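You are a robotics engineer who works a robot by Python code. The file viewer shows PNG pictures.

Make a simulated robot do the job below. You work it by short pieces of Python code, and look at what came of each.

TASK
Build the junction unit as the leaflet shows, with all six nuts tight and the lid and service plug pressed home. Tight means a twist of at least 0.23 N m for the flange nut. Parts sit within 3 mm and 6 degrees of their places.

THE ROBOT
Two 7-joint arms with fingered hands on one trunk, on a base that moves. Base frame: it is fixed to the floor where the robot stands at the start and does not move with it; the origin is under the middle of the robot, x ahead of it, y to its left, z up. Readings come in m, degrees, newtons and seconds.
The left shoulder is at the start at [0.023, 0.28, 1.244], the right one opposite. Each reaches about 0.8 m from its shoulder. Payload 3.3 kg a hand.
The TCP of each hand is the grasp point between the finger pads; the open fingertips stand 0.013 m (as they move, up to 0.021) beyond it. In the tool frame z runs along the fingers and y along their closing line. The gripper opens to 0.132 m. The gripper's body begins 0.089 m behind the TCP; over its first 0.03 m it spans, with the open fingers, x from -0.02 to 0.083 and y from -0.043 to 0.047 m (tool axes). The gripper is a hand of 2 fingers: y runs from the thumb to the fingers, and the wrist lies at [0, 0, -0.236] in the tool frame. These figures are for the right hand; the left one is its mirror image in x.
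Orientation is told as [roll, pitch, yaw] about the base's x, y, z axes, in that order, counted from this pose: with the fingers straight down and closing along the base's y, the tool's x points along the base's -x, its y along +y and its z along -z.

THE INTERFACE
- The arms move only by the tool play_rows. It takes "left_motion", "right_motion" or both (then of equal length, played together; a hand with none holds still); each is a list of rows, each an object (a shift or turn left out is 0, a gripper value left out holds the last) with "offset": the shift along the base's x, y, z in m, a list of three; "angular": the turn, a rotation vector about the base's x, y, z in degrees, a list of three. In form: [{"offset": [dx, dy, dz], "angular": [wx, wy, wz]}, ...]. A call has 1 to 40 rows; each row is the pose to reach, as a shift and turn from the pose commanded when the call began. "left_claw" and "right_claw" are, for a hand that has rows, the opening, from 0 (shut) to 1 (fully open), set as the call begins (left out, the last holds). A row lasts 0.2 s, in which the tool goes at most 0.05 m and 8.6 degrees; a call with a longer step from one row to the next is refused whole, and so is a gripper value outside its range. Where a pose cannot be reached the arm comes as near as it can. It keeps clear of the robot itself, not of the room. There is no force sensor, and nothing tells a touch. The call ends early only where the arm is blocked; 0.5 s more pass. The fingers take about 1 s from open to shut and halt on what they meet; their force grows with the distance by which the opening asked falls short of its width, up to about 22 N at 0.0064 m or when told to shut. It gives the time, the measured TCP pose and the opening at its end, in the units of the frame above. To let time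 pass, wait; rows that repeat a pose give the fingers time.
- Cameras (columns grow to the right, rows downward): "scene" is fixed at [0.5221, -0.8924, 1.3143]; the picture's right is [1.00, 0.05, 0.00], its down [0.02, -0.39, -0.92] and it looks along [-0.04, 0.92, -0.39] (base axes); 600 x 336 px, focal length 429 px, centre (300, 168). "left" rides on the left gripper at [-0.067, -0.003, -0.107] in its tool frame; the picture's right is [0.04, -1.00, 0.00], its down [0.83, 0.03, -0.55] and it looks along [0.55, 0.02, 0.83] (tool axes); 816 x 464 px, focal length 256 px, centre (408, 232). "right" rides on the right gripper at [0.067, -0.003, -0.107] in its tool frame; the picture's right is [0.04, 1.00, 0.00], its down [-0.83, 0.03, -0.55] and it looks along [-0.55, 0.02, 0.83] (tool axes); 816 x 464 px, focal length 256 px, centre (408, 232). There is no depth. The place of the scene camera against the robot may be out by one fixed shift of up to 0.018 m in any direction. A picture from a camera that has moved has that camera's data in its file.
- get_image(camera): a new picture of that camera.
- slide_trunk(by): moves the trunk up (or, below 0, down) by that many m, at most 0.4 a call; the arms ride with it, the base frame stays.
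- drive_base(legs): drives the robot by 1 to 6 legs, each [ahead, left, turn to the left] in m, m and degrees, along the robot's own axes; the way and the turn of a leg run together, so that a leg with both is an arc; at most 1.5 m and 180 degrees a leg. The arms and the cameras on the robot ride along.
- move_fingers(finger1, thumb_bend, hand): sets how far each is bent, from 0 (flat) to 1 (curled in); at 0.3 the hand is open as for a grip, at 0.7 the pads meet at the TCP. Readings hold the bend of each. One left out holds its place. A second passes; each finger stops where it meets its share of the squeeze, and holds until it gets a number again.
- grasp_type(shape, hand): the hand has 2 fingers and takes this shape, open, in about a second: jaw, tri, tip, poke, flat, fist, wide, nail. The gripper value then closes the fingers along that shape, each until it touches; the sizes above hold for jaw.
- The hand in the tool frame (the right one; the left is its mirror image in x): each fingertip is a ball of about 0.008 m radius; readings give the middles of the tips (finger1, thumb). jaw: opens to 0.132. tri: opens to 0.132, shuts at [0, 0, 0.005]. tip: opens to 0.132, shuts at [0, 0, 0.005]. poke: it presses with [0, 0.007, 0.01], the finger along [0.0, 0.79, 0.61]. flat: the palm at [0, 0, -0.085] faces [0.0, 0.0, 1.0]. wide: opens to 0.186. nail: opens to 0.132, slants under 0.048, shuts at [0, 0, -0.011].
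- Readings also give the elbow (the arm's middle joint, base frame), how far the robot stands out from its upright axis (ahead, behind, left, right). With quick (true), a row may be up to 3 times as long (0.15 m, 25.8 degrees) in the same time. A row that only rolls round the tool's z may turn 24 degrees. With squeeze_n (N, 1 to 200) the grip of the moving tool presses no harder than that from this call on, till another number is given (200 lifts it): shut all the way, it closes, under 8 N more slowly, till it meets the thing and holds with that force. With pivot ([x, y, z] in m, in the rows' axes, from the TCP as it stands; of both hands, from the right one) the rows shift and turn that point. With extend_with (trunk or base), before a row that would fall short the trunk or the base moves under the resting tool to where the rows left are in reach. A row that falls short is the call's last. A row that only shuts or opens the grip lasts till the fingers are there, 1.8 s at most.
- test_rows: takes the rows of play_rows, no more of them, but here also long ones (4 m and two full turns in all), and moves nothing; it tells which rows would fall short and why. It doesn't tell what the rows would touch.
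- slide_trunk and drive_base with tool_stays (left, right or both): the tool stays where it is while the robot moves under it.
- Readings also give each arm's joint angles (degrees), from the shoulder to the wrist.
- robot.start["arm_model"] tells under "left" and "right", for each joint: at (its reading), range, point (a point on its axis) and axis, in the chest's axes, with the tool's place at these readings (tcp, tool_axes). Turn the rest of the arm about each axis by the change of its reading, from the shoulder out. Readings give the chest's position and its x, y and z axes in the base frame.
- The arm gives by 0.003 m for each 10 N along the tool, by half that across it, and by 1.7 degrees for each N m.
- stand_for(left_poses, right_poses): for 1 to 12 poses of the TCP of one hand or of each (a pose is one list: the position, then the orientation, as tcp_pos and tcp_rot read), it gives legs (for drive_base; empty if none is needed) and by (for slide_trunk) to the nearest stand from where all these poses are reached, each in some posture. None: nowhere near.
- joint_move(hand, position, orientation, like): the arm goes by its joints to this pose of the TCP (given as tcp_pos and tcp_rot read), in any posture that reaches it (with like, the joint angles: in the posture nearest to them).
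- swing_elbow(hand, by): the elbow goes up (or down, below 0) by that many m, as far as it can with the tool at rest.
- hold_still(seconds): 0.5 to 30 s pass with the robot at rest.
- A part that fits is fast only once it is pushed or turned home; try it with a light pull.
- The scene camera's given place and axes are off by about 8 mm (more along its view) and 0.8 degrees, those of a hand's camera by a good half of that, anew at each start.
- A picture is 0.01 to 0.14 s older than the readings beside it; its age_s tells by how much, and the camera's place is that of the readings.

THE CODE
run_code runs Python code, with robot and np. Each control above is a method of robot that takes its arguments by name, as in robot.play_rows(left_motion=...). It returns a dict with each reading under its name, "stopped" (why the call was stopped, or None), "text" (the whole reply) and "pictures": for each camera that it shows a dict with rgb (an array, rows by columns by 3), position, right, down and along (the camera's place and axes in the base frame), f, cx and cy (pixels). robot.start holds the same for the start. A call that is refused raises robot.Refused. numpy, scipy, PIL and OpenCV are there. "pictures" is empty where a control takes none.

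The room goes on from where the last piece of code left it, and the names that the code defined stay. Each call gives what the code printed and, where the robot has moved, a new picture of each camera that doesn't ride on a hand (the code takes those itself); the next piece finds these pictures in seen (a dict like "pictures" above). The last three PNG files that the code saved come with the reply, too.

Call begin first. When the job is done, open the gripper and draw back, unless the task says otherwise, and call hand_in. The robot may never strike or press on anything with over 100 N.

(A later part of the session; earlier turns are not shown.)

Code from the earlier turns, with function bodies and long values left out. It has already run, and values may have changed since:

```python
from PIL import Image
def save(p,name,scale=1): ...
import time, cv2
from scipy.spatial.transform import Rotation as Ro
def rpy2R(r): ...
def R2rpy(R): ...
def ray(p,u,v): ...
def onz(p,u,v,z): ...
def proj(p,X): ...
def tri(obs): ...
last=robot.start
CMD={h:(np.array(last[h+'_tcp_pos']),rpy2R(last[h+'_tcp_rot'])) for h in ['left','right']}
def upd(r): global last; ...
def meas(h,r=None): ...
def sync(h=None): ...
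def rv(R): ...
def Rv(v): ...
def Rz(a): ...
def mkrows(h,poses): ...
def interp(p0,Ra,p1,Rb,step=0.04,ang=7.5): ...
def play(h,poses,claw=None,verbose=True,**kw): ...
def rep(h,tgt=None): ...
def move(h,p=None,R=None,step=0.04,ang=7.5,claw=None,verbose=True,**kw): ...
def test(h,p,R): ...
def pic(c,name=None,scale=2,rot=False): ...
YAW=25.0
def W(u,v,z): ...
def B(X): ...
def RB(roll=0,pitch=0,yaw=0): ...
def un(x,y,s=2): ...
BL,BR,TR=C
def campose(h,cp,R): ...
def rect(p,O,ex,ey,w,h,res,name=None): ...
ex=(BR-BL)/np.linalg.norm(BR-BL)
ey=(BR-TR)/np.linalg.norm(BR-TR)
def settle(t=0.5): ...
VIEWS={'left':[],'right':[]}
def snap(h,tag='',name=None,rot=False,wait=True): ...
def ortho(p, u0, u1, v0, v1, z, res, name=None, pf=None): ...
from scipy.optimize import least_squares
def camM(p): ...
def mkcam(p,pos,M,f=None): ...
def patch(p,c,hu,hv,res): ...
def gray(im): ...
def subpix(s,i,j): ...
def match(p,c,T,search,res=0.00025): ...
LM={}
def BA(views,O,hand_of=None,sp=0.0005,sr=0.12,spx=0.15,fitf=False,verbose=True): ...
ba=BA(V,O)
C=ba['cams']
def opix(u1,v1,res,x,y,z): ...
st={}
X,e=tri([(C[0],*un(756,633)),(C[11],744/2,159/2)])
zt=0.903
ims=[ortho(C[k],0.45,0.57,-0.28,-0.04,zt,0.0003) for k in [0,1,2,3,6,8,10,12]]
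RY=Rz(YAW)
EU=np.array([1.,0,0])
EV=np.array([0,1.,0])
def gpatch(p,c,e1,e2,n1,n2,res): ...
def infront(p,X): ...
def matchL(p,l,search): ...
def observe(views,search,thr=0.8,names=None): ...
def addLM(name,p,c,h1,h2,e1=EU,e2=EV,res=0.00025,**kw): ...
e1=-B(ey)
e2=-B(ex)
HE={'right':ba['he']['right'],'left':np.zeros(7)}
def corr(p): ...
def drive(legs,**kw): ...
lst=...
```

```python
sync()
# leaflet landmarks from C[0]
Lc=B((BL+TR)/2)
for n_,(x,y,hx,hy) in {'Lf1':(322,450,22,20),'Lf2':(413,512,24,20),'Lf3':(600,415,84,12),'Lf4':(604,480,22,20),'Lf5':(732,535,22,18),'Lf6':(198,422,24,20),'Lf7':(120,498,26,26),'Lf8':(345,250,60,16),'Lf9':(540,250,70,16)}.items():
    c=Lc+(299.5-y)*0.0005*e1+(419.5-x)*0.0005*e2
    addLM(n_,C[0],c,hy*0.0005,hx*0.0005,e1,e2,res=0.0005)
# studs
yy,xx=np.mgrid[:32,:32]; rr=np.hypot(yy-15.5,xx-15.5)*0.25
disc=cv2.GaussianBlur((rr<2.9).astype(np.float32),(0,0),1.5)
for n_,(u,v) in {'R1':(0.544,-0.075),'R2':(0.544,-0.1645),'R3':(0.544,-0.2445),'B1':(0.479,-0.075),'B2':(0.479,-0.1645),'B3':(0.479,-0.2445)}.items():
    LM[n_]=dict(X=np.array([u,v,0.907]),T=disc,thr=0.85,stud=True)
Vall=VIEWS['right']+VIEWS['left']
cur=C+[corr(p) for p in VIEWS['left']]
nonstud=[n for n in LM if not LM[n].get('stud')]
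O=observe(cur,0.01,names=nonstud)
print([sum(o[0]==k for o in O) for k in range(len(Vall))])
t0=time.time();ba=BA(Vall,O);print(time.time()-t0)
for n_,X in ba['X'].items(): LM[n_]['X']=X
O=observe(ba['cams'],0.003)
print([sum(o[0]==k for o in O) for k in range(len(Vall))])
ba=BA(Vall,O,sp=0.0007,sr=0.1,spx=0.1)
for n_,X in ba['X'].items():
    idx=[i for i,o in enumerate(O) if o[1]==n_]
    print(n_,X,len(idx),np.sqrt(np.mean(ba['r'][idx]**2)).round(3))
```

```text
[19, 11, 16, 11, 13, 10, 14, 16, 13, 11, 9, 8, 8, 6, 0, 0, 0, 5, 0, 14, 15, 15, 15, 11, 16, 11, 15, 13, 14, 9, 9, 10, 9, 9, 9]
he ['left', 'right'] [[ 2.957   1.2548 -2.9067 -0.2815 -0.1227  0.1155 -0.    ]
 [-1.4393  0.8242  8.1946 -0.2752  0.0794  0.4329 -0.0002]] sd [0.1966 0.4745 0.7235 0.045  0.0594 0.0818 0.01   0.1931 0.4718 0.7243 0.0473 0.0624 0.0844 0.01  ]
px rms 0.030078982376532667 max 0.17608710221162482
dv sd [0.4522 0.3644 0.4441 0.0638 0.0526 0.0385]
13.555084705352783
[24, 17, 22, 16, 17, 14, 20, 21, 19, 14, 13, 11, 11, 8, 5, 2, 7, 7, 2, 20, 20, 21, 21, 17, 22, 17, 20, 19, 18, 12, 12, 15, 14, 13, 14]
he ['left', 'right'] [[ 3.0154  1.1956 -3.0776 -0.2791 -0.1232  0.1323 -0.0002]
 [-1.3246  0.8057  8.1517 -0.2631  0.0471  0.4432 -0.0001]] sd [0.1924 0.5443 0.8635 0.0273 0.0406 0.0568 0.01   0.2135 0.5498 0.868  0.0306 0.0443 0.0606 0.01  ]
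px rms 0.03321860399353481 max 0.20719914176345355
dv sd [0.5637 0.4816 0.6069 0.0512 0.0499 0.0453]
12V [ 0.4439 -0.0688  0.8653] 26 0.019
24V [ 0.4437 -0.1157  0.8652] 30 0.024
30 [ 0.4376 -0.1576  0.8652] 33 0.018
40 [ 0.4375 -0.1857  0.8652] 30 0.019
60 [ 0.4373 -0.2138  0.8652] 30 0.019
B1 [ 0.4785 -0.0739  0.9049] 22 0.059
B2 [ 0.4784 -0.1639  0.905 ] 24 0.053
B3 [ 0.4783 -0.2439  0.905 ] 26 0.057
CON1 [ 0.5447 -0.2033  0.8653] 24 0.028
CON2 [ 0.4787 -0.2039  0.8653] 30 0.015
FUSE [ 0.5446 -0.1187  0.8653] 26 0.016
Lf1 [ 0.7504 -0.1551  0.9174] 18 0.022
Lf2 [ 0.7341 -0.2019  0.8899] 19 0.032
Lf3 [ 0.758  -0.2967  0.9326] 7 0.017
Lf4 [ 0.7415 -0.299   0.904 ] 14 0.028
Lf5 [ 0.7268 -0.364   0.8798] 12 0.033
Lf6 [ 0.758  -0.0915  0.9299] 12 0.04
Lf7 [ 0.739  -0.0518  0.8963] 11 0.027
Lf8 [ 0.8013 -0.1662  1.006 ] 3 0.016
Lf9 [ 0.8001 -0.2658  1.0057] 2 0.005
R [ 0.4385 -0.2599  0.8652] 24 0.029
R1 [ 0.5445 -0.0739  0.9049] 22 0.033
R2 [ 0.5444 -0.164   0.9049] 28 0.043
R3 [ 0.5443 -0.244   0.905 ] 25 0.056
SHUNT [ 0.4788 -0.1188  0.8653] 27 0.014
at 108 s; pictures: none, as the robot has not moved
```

```python
for n_,X in ba['X'].items(): LM[n_]['X']=X
HE=ba['he']; Call=ba['cams']
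MOUNT={}
for h in ['left','right']:
    ps=[];Rs=[]
    for p in VIEWS[h]:
        t,R=p['tcp']; ps.append(R.T@(p['position']-t)); Rs.append(R.T@camM(p))
    ps=np.array(ps); Rm=Ro.from_matrix(Rs).mean().as_matrix()
    print(h,ps.mean(0),ps.std(0),Rm.T)
    e=HE[h]; MOUNT[h]=(ps.mean(0)+Rm@e[:3]/1000,Rm@Rv(e[3:6]))
def tcp_of(c):
    mp,mR=MOUNT[c['hand']]; R=camM(c)@mR.T; return c['position']-R@mp,R
for k,c in enumerate(Call):
    t,R=tcp_of(c); t2,R2=tcp_of(corr(Vall[k]))
    print(k,c['hand'],'vs cmd',np.round(B(t-c['cmd'][0])*1000,1),np.round(B(rv(R@c['cmd'][1].T)),2),'vs read',np.round(B(t-c['tcp'][0])*1000,1),np.round(B(rv(R@c['tcp'][1].T)),2),'vs cam',np.round(B(t-t2)*1000,1))
```

```text
left [-0.0668 -0.003  -0.1071] [0.0008 0.001  0.0011] [[ 0.041  -0.9992  0.0002]
 [ 0.8325  0.034  -0.553 ]
 [ 0.5525  0.0228  0.8332]]
right [ 0.0669 -0.0025 -0.1077] [0.0009 0.0007 0.0008] [[ 0.0412  0.9992  0.0001]
 [-0.8329  0.0344 -0.5523]
 [-0.5519  0.0226  0.8336]]
0 right vs cmd [ 0.3 -0.  -1.3] [ 0.21 -0.25 -0.31] vs read [0.6 0.6 1.2] [ 0.01 -0.05 -0.01] vs cam [-0.3  0.2  0.9]
1 right vs cmd [0.7 2.2 0.2] [ 0.18 -0.24 -0.29] vs read [0.7 0.6 0.4] [-0.02  0.06  0.01] vs cam [ 0.  -0.2 -0.4]
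2 right vs cmd [0.4 0.3 0.3] [ 0.24 -0.26 -0.31] vs read [ 1.1 -0.   0.4] [ 0.04  0.04 -0.01] vs cam [-0.1 -0.3  0.9]
3 right vs cmd [-0.2 -0.8 -0.1] [-0.01 -0.03 -0.33] vs read [ 0.7  0.7 -0.3] [-0.01  0.07  0.07] vs cam [ 0.6 -0.2  0.5]
4 right vs cmd [-0.7 -1.1  0.1] [ 0.04 -0.16 -0.  ] vs read [ 0.2 -0.   0.1] [ 0.16 -0.01 -0.  ] vs cam [-0.3  0.9 -0.6]
5 right vs cmd [-1.9 -0.9 -0.6] [-0.16 -0.21  0.01] vs read [-0.3  0.2 -1.2] [-0.04  0.04 -0.09] vs cam [-1.3  0.2 -0.3]
6 right vs cmd [ 0.3 -1.3 -1. ] [ 0.1  -0.17 -0.22] vs read [-0.9  1.3 -0.4] [-0.1  -0.17  0.01] vs cam [0.1 1.  0.9]
7 right vs cmd [ 0.8 -0.3 -0.4] [ 0.29 -0.26 -0.26] vs read [-1.1  0.4  0.4] [-0.   -0.06  0.09] vs cam [-0.   0.8 -0.4]
8 right vs cmd [-0.2 -0.8 -0.6] [ 0.04  0.11 -0.3 ] vs read [ 0.6 -0.3  0.7] [ 0.04 -0.04 -0.1 ] vs cam [ 0.6 -0.3 -0.7]
9 right vs cmd [-0.1  0.1 -0.6] [-0.03  0.21 -0.03] vs read [ 0.7 -0.7  0. ] [0.07 0.11 0.07] vs cam [0.3 1.3 0.2]
10 right vs cmd [-0.3 -0.8 -0.6] [-0.31  0.09 -0.22] vs read [-0.   0.5  0.3] [ 0.04  0.02 -0.02] vs cam [-0.2  1.1 -0. ]
11 right vs cmd [-1.2 -0.2 -0.6] [ 0.06  0.21 -0.23] vs read [-0.2  0.4 -0.3] [ 0.06 -0.09 -0.03] vs cam [-0.5 -0.3 -0.3]
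12 right vs cmd [-0.9 -0.5 -1.1] [ 0.02  0.19 -0.25] vs read [0.9 0.1 0.1] [-0.08 -0.11  0.05] vs cam [ 0.8 -0.2 -0.5]
13 right vs cmd [-0.9 -1.1 -0.2] [-0.46  0.02 -0.36] vs read [-0.8  0.9 -1.2] [ 0.04  0.04 -0.06] vs cam [ 0.3  0.5 -0.4]
14 left vs cmd [-0.4 -1.5 -0.9] [-0.31  0.02  0.22] vs read [-0.3  0.2 -0.5] [-0.01  0.02  0.12] vs cam [ 0.7 -0.8  0.2]
15 left vs cmd [-0.9  0.5 -3.2] [-0.11 -0.13  0.28] vs read [-0.7 -0.2 -1.2] [-0.11 -0.03 -0.02] vs cam [-0.3 -0.   0.5]
16 left vs cmd [0.2 1.3 0.3] [ 0.32 -0.    0.3 ] vs read [1.  0.1 1.1] [ 0.02 -0.1   0.  ] vs cam [-0.3 -0.1 -1.1]
17 left vs cmd [-0.3  1.3 -0.9] [0.25 0.31 0.26] vs read [0.1 0.2 0.3] [-0.05  0.01 -0.04] vs cam [-0.6  0.2  1.5]
18 left vs cmd [-1.4  0.2 -1.4] [-0.01 -0.04  0.24] vs read [ 0.2 -1.3 -1.2] [-0.01 -0.04  0.04] vs cam [ 0.2 -0.5  0.9]
19 left vs cmd [ 1.4  3.  -0.1] [0.04 0.04 0.17] vs read [-0.1  0.4  0.7] [-0.06 -0.06 -0.03] vs cam [ 0.6 -0.2 -0. ]
20 left vs cmd [2.2 2.2 0.2] [0.02 0.06 0.16] vs read [-1.3 -0.9  0.5] [-0.08 -0.04 -0.04] vs cam [-0.2 -0.5  0.6]
21 left vs cmd [ 1.4  1.  -0.1] [0.07 0.08 0.16] vs read [-0.8  0.6  1.2] [-0.13 -0.02 -0.04] vs cam [ 0.1 -1.   0. ]
22 left vs cmd [-0.9  0.5 -0.4] [-0.11 -0.11  0.15] vs read [ 0.2 -0.1 -0.5] [-0.01 -0.01 -0.05] vs cam [-0.1  0.3 -0.2]
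23 left vs cmd [-0.4  0.7 -0.5] [-0.11 -0.11  0.23] vs read [-0.3  0.6 -0.2] [-0.01  0.09 -0.  ] vs cam [-1.3  0.2 -0. ]
24 left vs cmd [ 0.6  2.  -1. ] [-0.22  0.05  0.09] vs read [ 0.6 -0.5  0.8] [ 0.06  0.03 -0.01] vs cam [ 0.2 -0.9 -0.3]
25 left vs cmd [ 0.6  3.1 -0.8] [ 0.06 -0.06 -0.07] vs read [-1.4  0.5 -0.1] [0.   0.07 0.03] vs cam [-0.2  0.3  0.2]
26 left vs cmd [0.2 2.4 0.3] [-0.31 -0.01  0.2 ] vs read [-0.3 -0.2 -1.3] [-0.01 -0.01  0.05] vs cam [ 0.3 -0.3  0.8]
27 left vs cmd [1. 7. 0.] [-5.49 -0.09  0.97] vs read [-0.   0.9  0.7] [ 0.03  0.01 -0.  ] vs cam [-0.1  0.4 -0.4]
28 left vs cmd [ 0.8  7.5 -0.8] [-3.72  3.7  -0.02] vs read [-0.5 -0.1 -0.6] [-0.12  0.09 -0.02] vs cam [ 0.8 -0.2 -0.9]
29 left vs cmd [ 0.8  7.7 -0.6] [0.03 5.47 0.32] vs read [0.9 0.6 0.2] [-0.06 -0.13  0.02] vs cam [-0.2 -0.  -0.7]
30 left vs cmd [ 1.   8.4 -0.9] [3.73 3.88 0.02] vs read [-2.3  0.8  0.1] [-0.02 -0.01  0.03] vs cam [ 0.8 -1.3  0.8]
31 left vs cmd [ 1.3  8.1 -0.7] [5.51 0.2  0.32] vs read [-0.2 -0.2 -0.1] [ 0.01 -0.02  0.03] vs cam [-0.4  0.7 -0.7]
32 left vs cmd [ 2.   6.4 -1.3] [5.51 0.2  0.36] vs read [-0.3  0.4 -0.2] [ 0.01 -0.02 -0.03] vs cam [ 0.5 -0.2 -0.6]
33 left vs cmd [ 1.4  9.2 -1.2] [ 4.73 -2.42  0.25] vs read [-0.3  0.6  0.7] [-0.02 -0.04 -0.04] vs cam [ 0.5 -0.5  0.2]
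34 left vs cmd [1.7 8.4 0.2] [4.99 0.06 1.38] vs read [ 0.3 -0.2  0.7] [-0.03 -0.04  0.03] vs cam [-1.  -0.4 -0.2]
at 108 s; pictures: none, as the robot has not moved
```

```python
def loc(p,search=0.004,verbose=False,names=None):
    c0=corr(p); M0=camM(c0); mp,mR=MOUNT[p['hand']]
    pos0=0.5*(c0['position']+p['tcp'][0]+p['tcp'][1]@mp)
    c=mkcam(c0,pos0,M0); n=0; rms=0
    for it,sr in enumerate([search,0.0015]):
        O=observe([c],sr,names=names)
        if len(O)<1: break
        X=np.array([W(*LM[o[1]]['X']) for o in O]); uv=np.array([o[2] for o in O]); w=np.array([0.12 if LM[o[1]].get('stud') or LM[o[1]].get('rough') else 0.05 for o in O])
        def res(x):
            q=mkcam(c0,pos0+x[:3]/1000,Rv(x[3:])@M0)
            return np.concatenate([((proj(q,X)-uv)/w[:,None]).ravel(),x[:3]/0.5,x[3:]/0.055])
        s=least_squares(res,np.zeros(6),loss='cauchy',f_scale=3)
        c=mkcam(c0,pos0+s.x[:3]/1000,Rv(s.x[3:])@M0); e=np.linalg.norm(proj(c,X)-uv,axis=1); n=int((e<0.4).sum()); rms=np.median(e)
    c['n']=n; c['true']=tcp_of(c)
    if verbose:
        t,R=c['true']; print(' loc n',n,'med',round(rms,3),'tcp B',B(t),'rpy',np.round(R2rpy(RY.T@R),2),'vs cmd',np.round(B(t-p['cmd'][0])*1000,1),np.round(B(rv(R@p['cmd'][1].T)),2))
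    return c
def play(h,poses,claw=None,verbose=True,**kw):
    r=None
    for i in range(0,len(poses),40):
        ch=poses[i:i+40]
        a={h+'_motion':mkrows(h,ch)}
        if claw is not None: a[h+'_claw']=float(claw)
        r=upd(robot.play_rows(**a,**kw))
        extra=[l for l in r['text'].split('\n') if l.split(':')[0] not in r]
        if extra: print('NOTE',extra)
        if r['stopped'] or any('short' in l for l in extra):
            print('STOPPED',r['stopped']); r['stopped']=r['stopped'] or 'short'; rep(h,ch[-1]); settle(); sync(h); return r
        CMD[h]=(np.array(ch[-1][0],float),ch[-1][1])
    p,R=meas(h)
    if verbose or np.linalg.norm(p-CMD[h][0])>0.007 or np.linalg.norm(rv(R@CMD[h][1].T))>1.5: rep(h,poses[-1])
    return r
def rep(h,tgt=None):
    p,R=meas(h); t=tgt or CMD[h]
    print(h,'t',last['t'],'B',B(p),'rpy',np.round(R2rpy(RY.T@R),1),'err',np.round(B(p-t[0])*1000,1),np.round(B(rv(R@t[1].T)),1),'open',last[h+'_opening'],'J',last[h+'_joint angles'])
def grip(h,claw,n=1,**kw):
    r=play(h,[CMD[h]]*n,claw=claw,verbose=False,**kw); return r
move('left',W(0.50,-0.12,1.04),RB(0,0,90))
move('right',W(0.50,-0.28,1.07),RB(0,-35,90))
ims=[]
for shape,cl in [('jaw',1),('jaw',0.3),('jaw',0.1),('nail',0.3),('nail',0.1),('tip',0.1)]:
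    if last['left_shape']!=shape: upd(robot.grasp_type(shape=shape,hand='left'))
    grip('left',cl); q=snap('right'); print(shape,cl,last['left_opening'],last['left_fingertips'],last['left_bend'])
    ims.append(q['rgb'][::-1,::-1][0:330,258:558])
Image.fromarray(np.vstack([np.hstack(ims[:3]),np.hstack(ims[3:])])).resize((1800,1320),Image.LANCZOS).save('a.png')
```

```text
left t 111.1 B [ 0.4994 -0.1201  1.0395] rpy [ 0.2 -0.1 90.3] err [-0.6 -0.1 -0.5] [0.1 0.2 0.3] open 0.1317 J [121.5, 17.2, -113.3, 97.4, -72.9, 27.1, -11.2]
right t 114.0 B [ 0.499  -0.2801  1.0689] rpy [ -0.2 -35.   90.2] err [-1.  -0.1 -1.1] [ 0.  -0.2  0.1] open 0.1319 J [112.6, 17.8, -104.9, 96.8, -42.1, 22.6, 1.5]
jaw 1 0.1317 [[-0.0008, 0.0737, 0.0047], [0.0005, -0.075, 0.0044]] [0.3, 0.3]
jaw 0.3 0.0396 [[0.0006, 0.0278, 0.0048], [-0.0004, -0.0279, 0.0055]] [0.58, 0.58]
jaw 0.1 0.0142 [[0.0001, 0.0151, 0.0049], [0.0002, -0.0148, 0.0055]] [0.66, 0.66]
nail 0.3 0.0397 [[0.0009, 0.0281, -0.0113], [0.0006, -0.0291, -0.0105]] [0.62, 0.46]
nail 0.1 0.0124 [[0.0004, 0.0156, -0.0108], [0.0001, -0.015, -0.0105]] [0.71, 0.56]
tip 0.1 0.0137 [[0.0004, 0.0148, 0.0054], [0.0001, -0.0153, 0.0047]] [0.66, 0.66]
at 130 s; pictures: scene, a.png
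```

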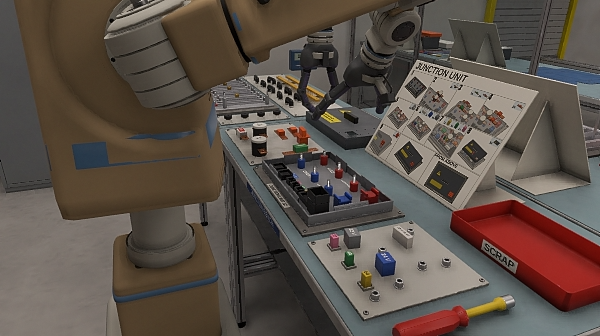

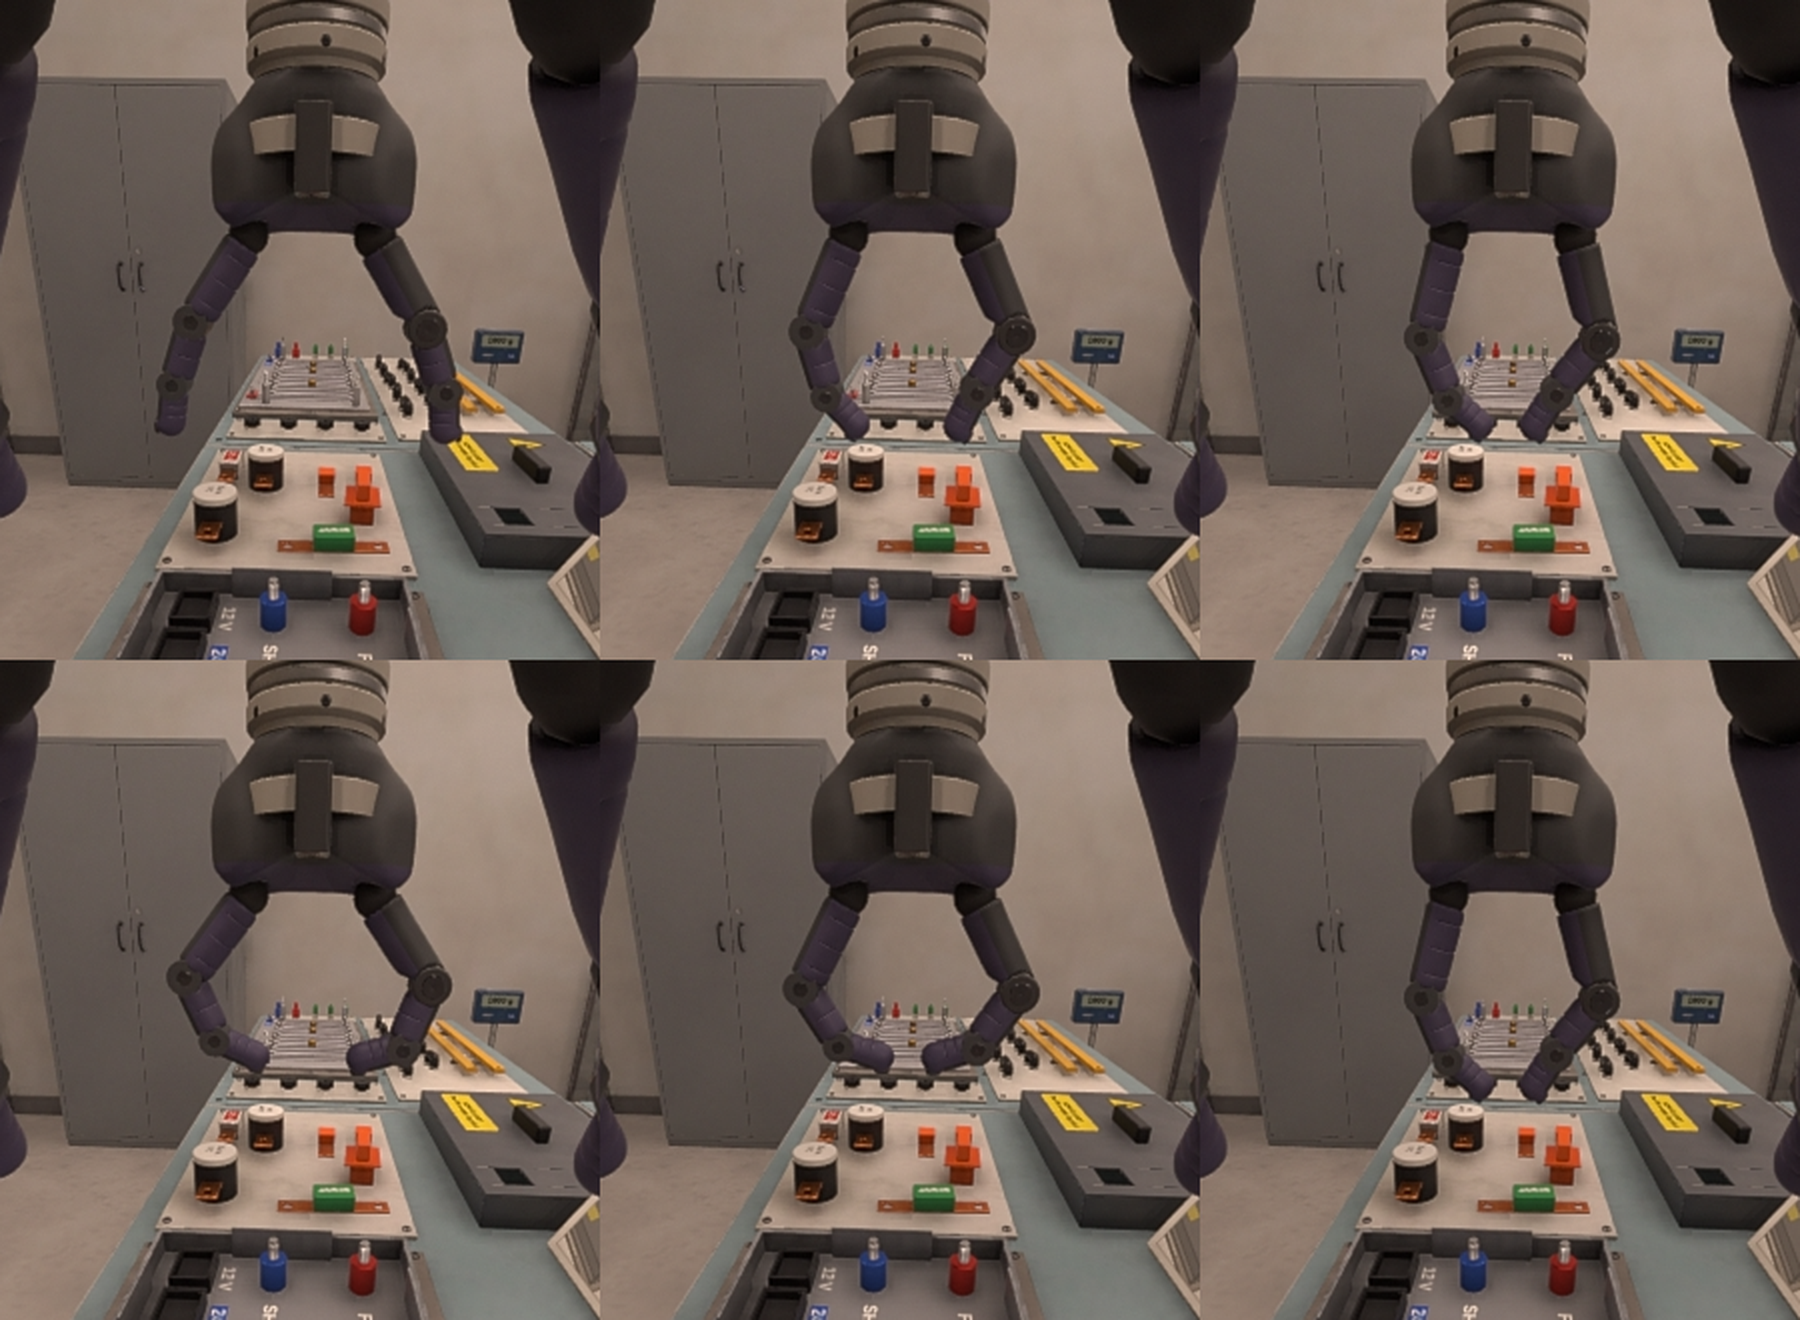

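```python
upd(robot.grasp_type(shape='jaw',hand='left')); grip('left',1)
nR=len(VIEWS['right']); nL=len(VIEWS['left'])
for u,v,z,ro,pi,ya in [(0.48,-0.42,1.04,0,0,90),(0.44,-0.46,1.0,0,0,90),(0.48,-0.50,0.98,0,0,90),(0.46,-0.45,1.0,0,0,0),(0.46,-0.52,0.97,0,0,0),(0.54,-0.46,0.97,0,0,0),(0.52,-0.62,1.02,0,0,0),(0.47,-0.62,1.0,0,0,0),(0.50,-0.58,1.0,0,0,90),(0.48,-0.52,1.0,0,0,180)]:
    r=move('right',W(u,v,z),RB(ro,pi,ya),verbose=False)
    if r['stopped']: break
    q=snap('right','tray'); c=loc(q,verbose=True)
move('right',W(0.45,-0.52,1.06),RB(0,0,90))
for u,v,z,ro,pi,ya in [(0.48,0.0,1.0,0,0,90),(0.46,0.08,0.99,0,0,90),(0.48,0.13,0.98,0,0,90),(0.45,0.06,0.99,0,0,180),(0.45,0.15,0.99,0,0,180),(0.56,0.08,0.99,0,0,180),(0.56,0.16,0.99,0,0,180),(0.50,0.05,1.0,0,0,250),(0.48,0.08,1.02,0,0,180)]:
    r=move('left',W(u,v,z),RB(ro,pi,ya),verbose=False)
    if r['stopped']: break
    q=snap('left','tray'); c=loc(q,verbose=True)
ortho(loc(VIEWS['right'][nR+3]),0.34,0.62,-0.74,-0.34,0.858,0.00025,'a.png')
ortho(loc(VIEWS['left'][-1]),0.34,0.62,-0.06,0.30,0.858,0.00025,'b.png');
```

```text
loc n 7 med 0.055 tcp B [ 0.481  -0.4217  1.0405] rpy [-0.33 -0.17 90.04] vs cmd [ 1.  -1.7  0.5] [ 0.17 -0.33  0.04]
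 loc n 6 med 0.039 tcp B [ 0.44   -0.4611  0.9989] rpy [-0.32 -0.21 90.05] vs cmd [ 0.  -1.1 -1.1] [ 0.21 -0.32  0.05]
 loc n 3 med 0.034 tcp B [ 0.4816 -0.4988  0.9788] rpy [-0.21 -0.02 89.99] vs cmd [ 1.6  1.2 -1.2] [ 0.02 -0.21 -0.01]
 loc n 10 med 0.067 tcp B [ 0.4612 -0.4499  0.9994] rpy [-0.3   0.07 -0.08] vs cmd [ 1.2  0.1 -0.6] [-0.3   0.07 -0.08]
 loc n 3 med 0.034 tcp B [ 0.4637 -0.5203  0.9681] rpy [-0.27  0.02 -0.06] vs cmd [ 3.7 -0.3 -1.9] [-0.27  0.02 -0.06]
 loc n 6 med 0.028 tcp B [ 0.5414 -0.4607  0.97  ] rpy [-0.26  0.02 -0.05] vs cmd [ 1.4 -0.7  0. ] [-0.26  0.02 -0.05]
 loc n 1 med 0.007 tcp B [ 0.5214 -0.6211  1.0185] rpy [-0.19  0.06 -0.03] vs cmd [ 1.4 -1.1 -1.5] [-0.19  0.06 -0.03]
 loc n 0 med 0 tcp B [ 0.4708 -0.6198  0.9986] rpy [-0.23  0.02 -0.09] vs cmd [ 0.8  0.2 -1.4] [-0.23  0.02 -0.09]
 loc n 0 med 0 tcp B [ 0.5008 -0.5798  0.9999] rpy [ 0.19 -0.03 89.67] vs cmd [ 0.8  0.2 -0.1] [ 0.03  0.19 -0.33]
 loc n 4 med 0.018 tcp B [ 0.4803 -0.52    1.0013] rpy [ -0.15  -0.09 179.99] vs cmd [ 0.3 -0.   1.3] [ 0.15  0.09 -0.01]
right t 157.0 B [ 0.4503 -0.5195  1.0596] rpy [-0.5 -0.1 90.2] err [ 0.3  0.5 -0.4] [ 0.1 -0.5  0.2] open 0.1319 J [130.6, 29.4, -115.8, 115.6, -70.7, 28.1, -7.2]
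 loc n 13 med 0.045 tcp B [ 0.4788 -0.0001  0.9998] rpy [ 0.04 -0.08 90.23] vs cmd [-1.2 -0.1 -0.2] [0.08 0.04 0.23]
 loc n 7 med 0.037 tcp B [0.46   0.0819 0.9902] rpy [ 0.02 -0.07 90.24] vs cmd [0.  1.9 0.2] [0.07 0.02 0.24]
 loc n 7 med 0.032 tcp B [0.4806 0.1279 0.982 ] rpy [ 0.03 -0.07 90.22] vs cmd [ 0.6 -2.1  2. ] [0.07 0.03 0.22]
 loc n 15 med 0.039 tcp B [0.45   0.058  0.9907] rpy [ -0.04  -0.   179.94] vs cmd [ 0.  -2.   0.7] [ 0.04  0.   -0.06]
 loc n 8 med 0.041 tcp B [0.4502 0.1503 0.9903] rpy [  0.01  -0.01 179.87] vs cmd [0.2 0.3 0.3] [-0.01  0.01 -0.13]
 loc n 6 med 0.064 tcp B [0.5601 0.0803 0.9902] rpy [  0.19   0.01 179.98] vs cmd [0.1 0.3 0.2] [-0.19 -0.01 -0.02]
 loc n 4 med 0.043 tcp B [0.5612 0.1605 0.9912] rpy [  0.21  -0.05 179.95] vs cmd [1.2 0.5 1.2] [-0.21  0.05 -0.05]
 loc n 1 med 0.003 tcp B [0.5012 0.0476 1.001 ] rpy [   0.07   -0.16 -109.69] vs cmd [ 1.2 -2.4  1. ] [-0.17 -0.01  0.31]
 loc n 15 med 0.032 tcp B [0.4798 0.0779 1.0203] rpy [   0.09    0.07 -179.93] vs cmd [-0.2 -2.1  0.3] [-0.09 -0.07  0.07]
at 178 s; pictures: scene, a.png, b.png
```

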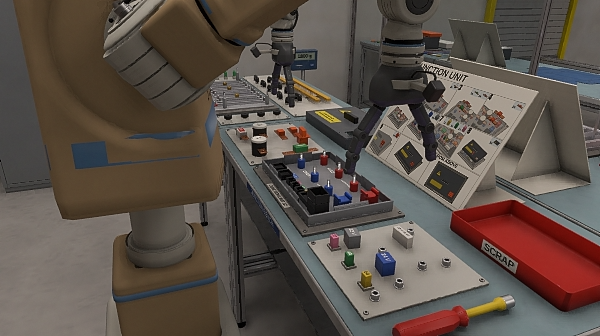

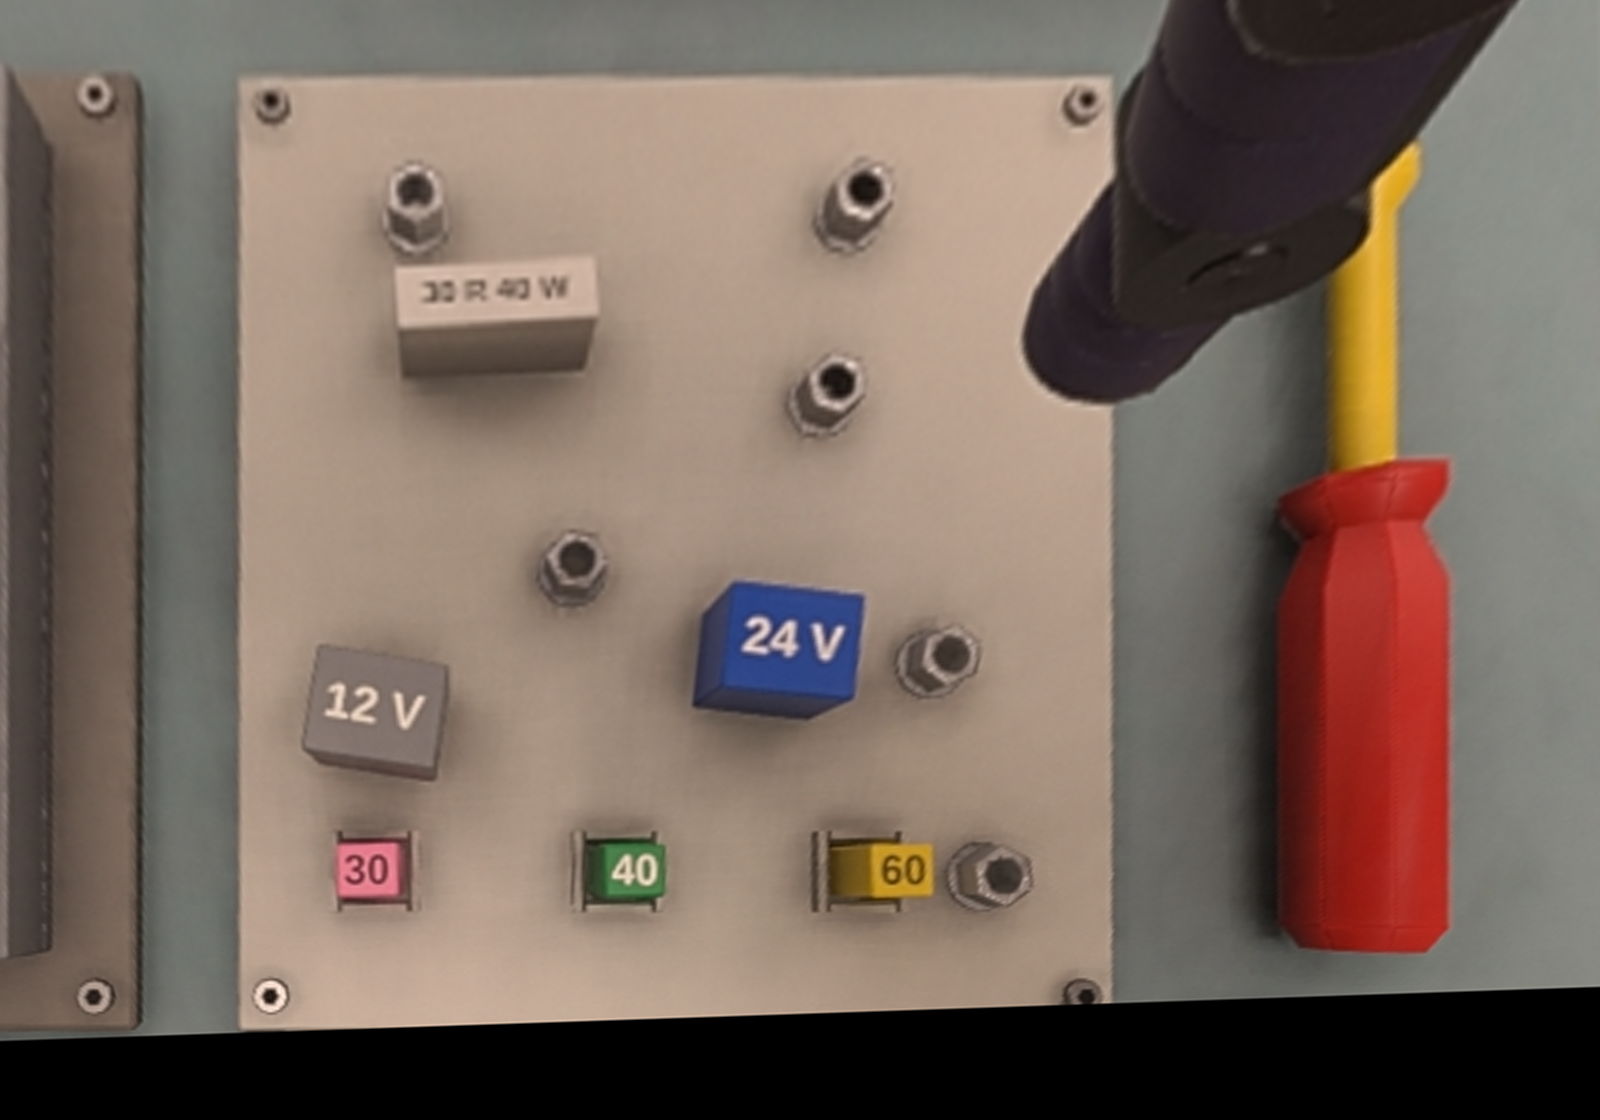

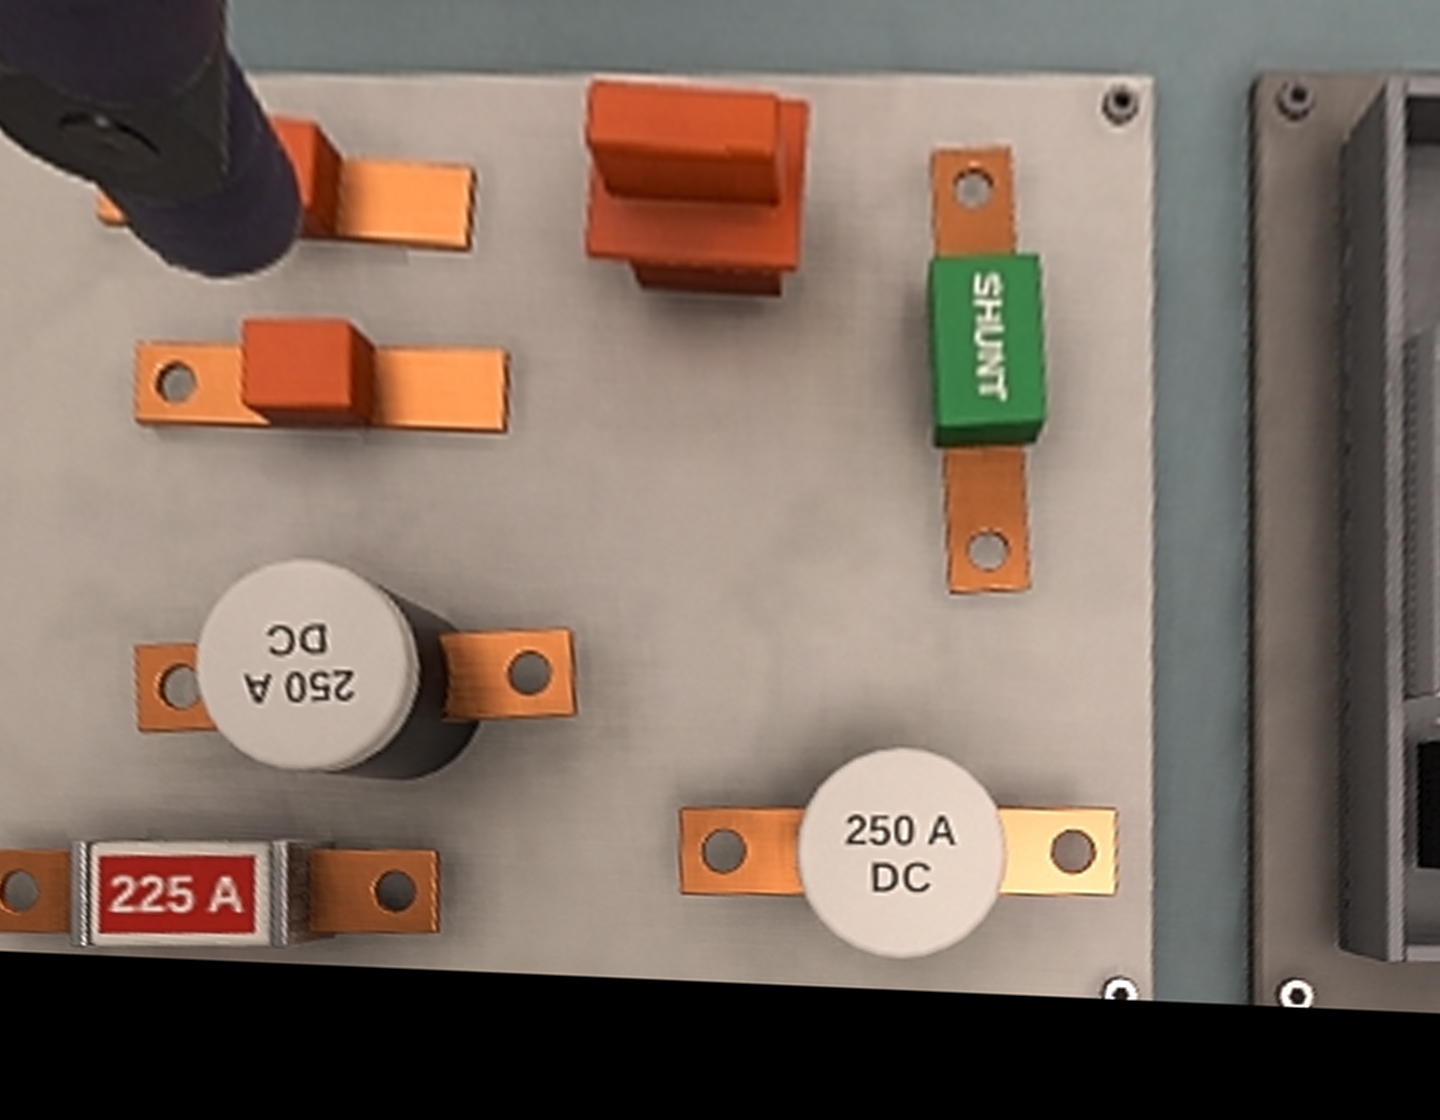

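```python
TR_=[loc(p) for p in VIEWS['right'][nR:]]; TL_=[loc(p) for p in VIEWS['left'][nL:]]
def sweep(ref,Xb,h1,h2,others,z0,z1,res=0.00025,dz=0.0005):
    o=B(ref['position']); best=(-1,None)
    for z in np.arange(z0,z1,dz):
        c=o+(np.array(Xb)-o)*(z-o[2])/(Xb[2]-o[2])
        n1,n2=int(2*h1/res),int(2*h2/res)
        T=gray(gpatch(ref,c,EU,EV,n1,n2,res)); sc=[]
        for q in others:
            if q is ref: continue
            w=proj(q,W(*c))
            if not(infront(q,c) and 10<w[0]<806 and 10<w[1]<454): continue
            I=gray(gpatch(q,c,EU,EV,n1+4,n2+4,res)); sc.append(max(0,cv2.matchTemplate(I,T,cv2.TM_CCOEFF_NORMED).max())**3)
        s=np.sum(sc)
        if s>best[0]: best=(s,c)
    return best
yy,xx=np.mgrid[:22,:22]; rr=np.hypot(yy-10.5,xx-10.5)*0.25
scr=cv2.GaussianBlur((rr>1.7).astype(np.float32),(0,0),1.5)
for n_,(u,v) in {'S1':(0.5945,-0.408),'S2':(0.5945,-0.6105),'S3':(0.371,-0.4075),'S4':(0.371,-0.6105),'S5':(0.596,-0.3635),'S6':(0.371,-0.3632),'S7':(0.5945,0.020),'S8':(0.371,0.020),'S9':(0.596,-0.0238),'S10':(0.371,-0.024)}.items():
    LM[n_]=dict(X=np.array([u,v,0.8605]),T=scr,thr=0.9,rough=True)
refR=TR_[3]; refL=TL_[-1]
tmp={}
for n_,(x,y,hx,hy) in {'p12':(375,706,56,30),'p24':(793,638,56,30),'pR':(495,289,84,20),'p30':(366,870,26,20),'p40':(635,870,26,20),'p60':(902,870,26,20)}.items():
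    s,c=sweep(refR,[0.62-y*0.00025,-0.34-x*0.00025,0.858],hy*0.00022,hx*0.00022,TR_,0.865,0.9); print(n_,s,c); addLM(n_,refR,c,hy*0.00022,hx*0.00022,temp=True)
for n_,(x,y,hx,hy) in {'pC1':(901,853,66,50),'pC2':(299,665,66,50),'pF':(177,894,84,44),'pS':(990,336,28,72)}.items():
    s,c=sweep(refL,[0.62-y*0.00025,0.30-x*0.00025,0.858],hy*0.00021,hx*0.00021,TL_,0.865,0.92); print(n_,s,c); addLM(n_,refL,c,hy*0.00021,hx*0.00021,temp=True)
Vall=VIEWS['right'][:14]+VIEWS['left'][:nL]+VIEWS['right'][nR:]+VIEWS['left'][nL:]
cur=Call+TR_+TL_
O=observe(cur,0.0025)
print([sum(o[0]==k for o in O) for k in range(len(Vall))])
t0=time.time();ba=BA(Vall,O,sp=0.00065,sr=0.055,spx=0.08);print(time.time()-t0)
for n_,X in ba['X'].items():
    idx=[i for i,o in enumerate(O) if o[1]==n_]
    print(n_,X,len(idx),np.sqrt(np.mean(ba['r'][idx]**2)).round(3))
```

```text
p12 7.3408537 [ 0.4386 -0.4359  0.885 ]
p24 6.6763854 [ 0.4536 -0.5286  0.8855]
pR 6.463774 [ 0.5334 -0.4627  0.8815]
p30 5.186048 [ 0.4022 -0.4338  0.884 ]
p40 6.070372 [ 0.4022 -0.494   0.883 ]
p60 4.3161054 [ 0.4022 -0.5537  0.8835]
pC1 5.300802 [0.4077 0.0764 0.9055]
pC2 3.1979935 [0.4465 0.2004 0.906 ]
pF 1.8523916006088257 [0.3979 0.2403 0.8825]
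pS 6.468033 [0.5276 0.0546 0.8765]
[29, 19, 26, 26, 21, 19, 25, 29, 22, 16, 15, 17, 14, 12, 10, 10, 14, 12, 6, 25, 25, 26, 24, 27, 25, 19, 26, 24, 20, 17, 14, 20, 18, 16, 23, 15, 14, 13, 21, 13, 9, 7, 8, 8, 13, 19, 12, 14, 23, 15, 9, 7, 7, 21]
he ['left', 'right'] [[ 2.9042  1.2553 -3.3491 -0.2878 -0.1144  0.106  -0.001 ]
 [-1.3734  0.8983  8.0808 -0.2684  0.0809  0.3933 -0.0005]] sd [0.1399 0.4837 0.7528 0.0125 0.0179 0.0243 0.0098 0.1572 0.4875 0.7555 0.014  0.0186 0.025  0.0099]
px rms 0.035320397832240065 max 0.2603671174443605
dv sd [0.638  0.4759 0.6837 0.0514 0.0479 0.049 ]
62.733946561813354
12V [ 0.4438 -0.0689  0.8653] 30 0.026
24V [ 0.4436 -0.1158  0.8653] 36 0.023
30 [ 0.4376 -0.1577  0.8653] 38 0.017
40 [ 0.4375 -0.1859  0.8653] 37 0.028
60 [ 0.4374 -0.214   0.8653] 35 0.019
B1 [ 0.4784 -0.074   0.9051] 25 0.065
B2 [ 0.4784 -0.164   0.9051] 27 0.059
B3 [ 0.4784 -0.2441  0.905 ] 29 0.058
CON1 [ 0.5448 -0.2033  0.8653] 24 0.029
CON2 [ 0.4788 -0.204   0.8654] 30 0.015
FUSE [ 0.5446 -0.1188  0.8654] 30 0.017
Lf1 [ 0.7505 -0.155   0.9175] 24 0.024
Lf2 [ 0.7343 -0.2019  0.89  ] 22 0.032
Lf3 [ 0.7583 -0.2967  0.9327] 9 0.019
Lf4 [ 0.7417 -0.2989  0.9041] 20 0.029
Lf5 [ 0.7272 -0.3641  0.8798] 17 0.046
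Lf6 [ 0.7581 -0.0913  0.93  ] 19 0.049
Lf7 [ 0.739  -0.0517  0.8964] 19 0.02
Lf8 [ 0.8015 -0.1661  1.0061] 6 0.02
Lf9 [ 0.8006 -0.2658  1.0057] 6 0.019
R [ 0.4386 -0.2601  0.8653] 29 0.028
R1 [ 0.5445 -0.074   0.905 ] 29 0.04
R2 [ 0.5444 -0.164   0.9051] 38 0.05
R3 [ 0.5444 -0.2441  0.9051] 34 0.054
S1 [ 0.5934 -0.4082  0.8601] 20 0.033
S10 [ 0.3714 -0.0229  0.8621] 10 0.023
S2 [ 0.5934 -0.6104  0.8601] 13 0.033
S3 [ 0.3712 -0.4082  0.8601] 12 0.03
S4 [ 0.3712 -0.6103  0.8601] 4 0.038
S5 [ 0.5934 -0.3652  0.862 ] 6 0.026
S6 [ 0.3713 -0.3651  0.8622] 7 0.028
S7 [0.5935 0.0201 0.8601] 27 0.035
S8 [0.3714 0.0201 0.8601] 10 0.041
S9 [ 0.5935 -0.023   0.8621] 15 0.074
SHUNT [ 0.4788 -0.1189  0.8654] 29 0.014
p12 [ 0.4387 -0.4361  0.8854] 24 0.024
p24 [ 0.4538 -0.5287  0.8854] 14 0.027
p30 [ 0.4023 -0.4339  0.8834] 17 0.028
p40 [ 0.4023 -0.4941  0.8834] 16 0.041
p60 [ 0.4024 -0.5538  0.8834] 6 0.018
pC1 [0.4076 0.0764 0.9064] 19 0.019
pC2 [0.4462 0.2003 0.9064] 11 0.018
pF [0.3976 0.2413 0.8813] 8 0.024
pR [ 0.5337 -0.4628  0.8814] 25 0.033
pS [0.5272 0.0548 0.8774] 33 0.024
at 178 s; pictures: none, as the robot has not moved
```

```python
for n_,X in ba['X'].items(): LM[n_]['X']=X
HE=ba['he']; Call=ba['cams']
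for h in ['left','right']:
    ps=[];Rs=[]
    for p in VIEWS[h]:
        t,R=p['tcp']; ps.append(R.T@(p['position']-t)); Rs.append(R.T@camM(p))
    ps=np.array(ps); Rm=Ro.from_matrix(Rs).mean().as_matrix(); e=HE[h]
    MOUNT[h]=(ps.mean(0)+Rm@e[:3]/1000,Rm@Rv(e[3:6])); print(h,ps.mean(0),MOUNT[h][0])
TR_=Call[-19:-9]; TL_=Call[-9:]
def holepix(c,Xb,r=0.0045,half=0.009,res=0.0002,dbg=None):
    n=int(2*half/res); im=gpatch(c,np.array(Xb,float),EU,EV,n,n,res).astype(np.float32)
    s=(im[...,0]-im[...,2])/(im[...,0]+im[...,2]+10); s=cv2.GaussianBlur(s,(0,0),1)
    yy,xx=np.mgrid[:n,:n]; 
    k=int(r/res*0.7); m=cv2.GaussianBlur(s,(0,0),k*0.5); d=np.hypot(yy-n/2,xx-n/2)*res
    m[d>0.004]=9; i,j=np.unravel_index(np.argmin(m),m.shape)
    lo=m[i,j]; d2=np.hypot(yy-i,xx-j)*res; hi=np.median(s[(d2>r+0.001)&(d2<r+0.003)])
    if hi-lo<0.12: return None
    mask=(s<(lo+hi)/2).astype(np.uint8); nl,lab=cv2.connectedComponents(mask); mk=lab==lab[i,j]
    a=mk.sum()*res*res; 
    if dbg is not None:
        o=im.astype(np.uint8).copy(); cs,_=cv2.findContours(mk.astype(np.uint8),cv2.RETR_EXTERNAL,cv2.CHAIN_APPROX_NONE); cv2.drawContours(o,cs,-1,(0,255,0),1); dbg.append(o)
    if not(0.5*np.pi*r*r<a<1.25*np.pi*r*r): return None
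    ci,cj=yy[mk].mean(),xx[mk].mean()
    X=np.array(Xb,float)+((n-1)/2-ci)*res*EU+((n-1)/2-cj)*res*EV
    return proj(c,W(*X)),X,2*np.sqrt(a/np.pi)
def hole(views,Xb,**kw):
    obs=[];ds=[]
    for c in views:
        w=proj(c,W(*Xb))
        if not(infront(c,Xb) and 15<w[0]<800 and 15<w[1]<450): continue
        o=holepix(c,Xb,**kw)
        if o is not None: obs.append((c,*o[0])); ds.append(o[2])
    if len(obs)<2: return None
    X,e=tri(obs); e=np.linalg.norm(e,axis=1)
    while e.max()>0.6 and len(obs)>3:
        k=np.argmax(e); obs.pop(k); ds.pop(k); X,e=tri(obs); e=np.linalg.norm(e,axis=1)
    return B(X),len(obs),e.max().round(2),np.round(np.max(ds)*1000,1)
def along(ref,x,y,z):
    o=B(ref['position']); Xb=np.array([0.62-y*0.00025,0.30-x*0.00025,0.858]); return o+(Xb-o)*(z-o[2])/(Xb[2]-o[2])
HO={}
LV=TL_+Call[14:19]
for n_,(x,y,z) in {'C1a':(723,851,0.88),'C1b':(1072,851,0.88),'C2a':(181,686,0.88),'C2b':(529,673,0.88),'Fa':(20,890,0.869),'Fb':(394,890,0.869),'Sa':(972,187,0.86),'Sb':(987,551,0.86),'Ba':(176,383,0.86)}.items():
    r=hole(LV,along(TL_[-1],x,y,z)); r=hole(LV,r[0]); print(n_,r); HO[n_]=r[0]
def crop(c,Xb,hw,hh,s=5,rot=True):
    w=proj(c,W(*Xb)); M=np.array([[1/s,0,w[0]-0.5-hw],[0,1/s,w[1]-0.5-hh]])
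    im=cv2.warpAffine(c['rgb'],M,(int(2*hw*s),int(2*hh*s)),flags=cv2.INTER_CUBIC|cv2.WARP_INVERSE_MAP)
    return im[::-1,::-1].copy() if rot else im
Image.fromarray(TL_[7]['rgb']).resize((1632,928),Image.LANCZOS).rotate(180).save('a.png')
Image.fromarray(TL_[2]['rgb']).resize((1632,928),Image.LANCZOS).rotate(180).save('b.png')
ortho(TL_[6],0.49,0.61,0.03,0.29,0.86,0.0002,'c.png');
```

```text
left [-0.0667 -0.0031 -0.1071] [-0.0674 -0.006  -0.1106]
right [ 0.0668 -0.0029 -0.108 ] [ 0.0615 -0.0041 -0.1018]
C1a (array([0.4074, 0.1162, 0.8803]), 6, np.float64(0.22), np.float64(9.0))
C1b (array([0.4074, 0.0361, 0.8802]), 8, np.float64(0.22), np.float64(8.8))
C2a (array([0.4449, 0.2407, 0.8801]), 5, np.float64(0.22), np.float64(9.2))
C2b (array([0.4481, 0.1606, 0.8803]), 10, np.float64(0.6), np.float64(9.3))
Fa (array([0.3976, 0.2862, 0.8691]), 6, np.float64(0.22), np.float64(8.5))
Fb (array([0.3976, 0.1961, 0.8696]), 8, np.float64(0.3), np.float64(8.5))
Sa (array([0.5719, 0.0569, 0.8585]), 13, np.float64(0.22), np.float64(9.0))
Sb (array([0.4819, 0.0531, 0.8586]), 13, np.float64(0.22), np.float64(9.3))
Ba (array([0.5233, 0.2552, 0.8588]), 9, np.float64(0.28), np.float64(9.1))
at 178 s; pictures: a.png, b.png, c.png
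```

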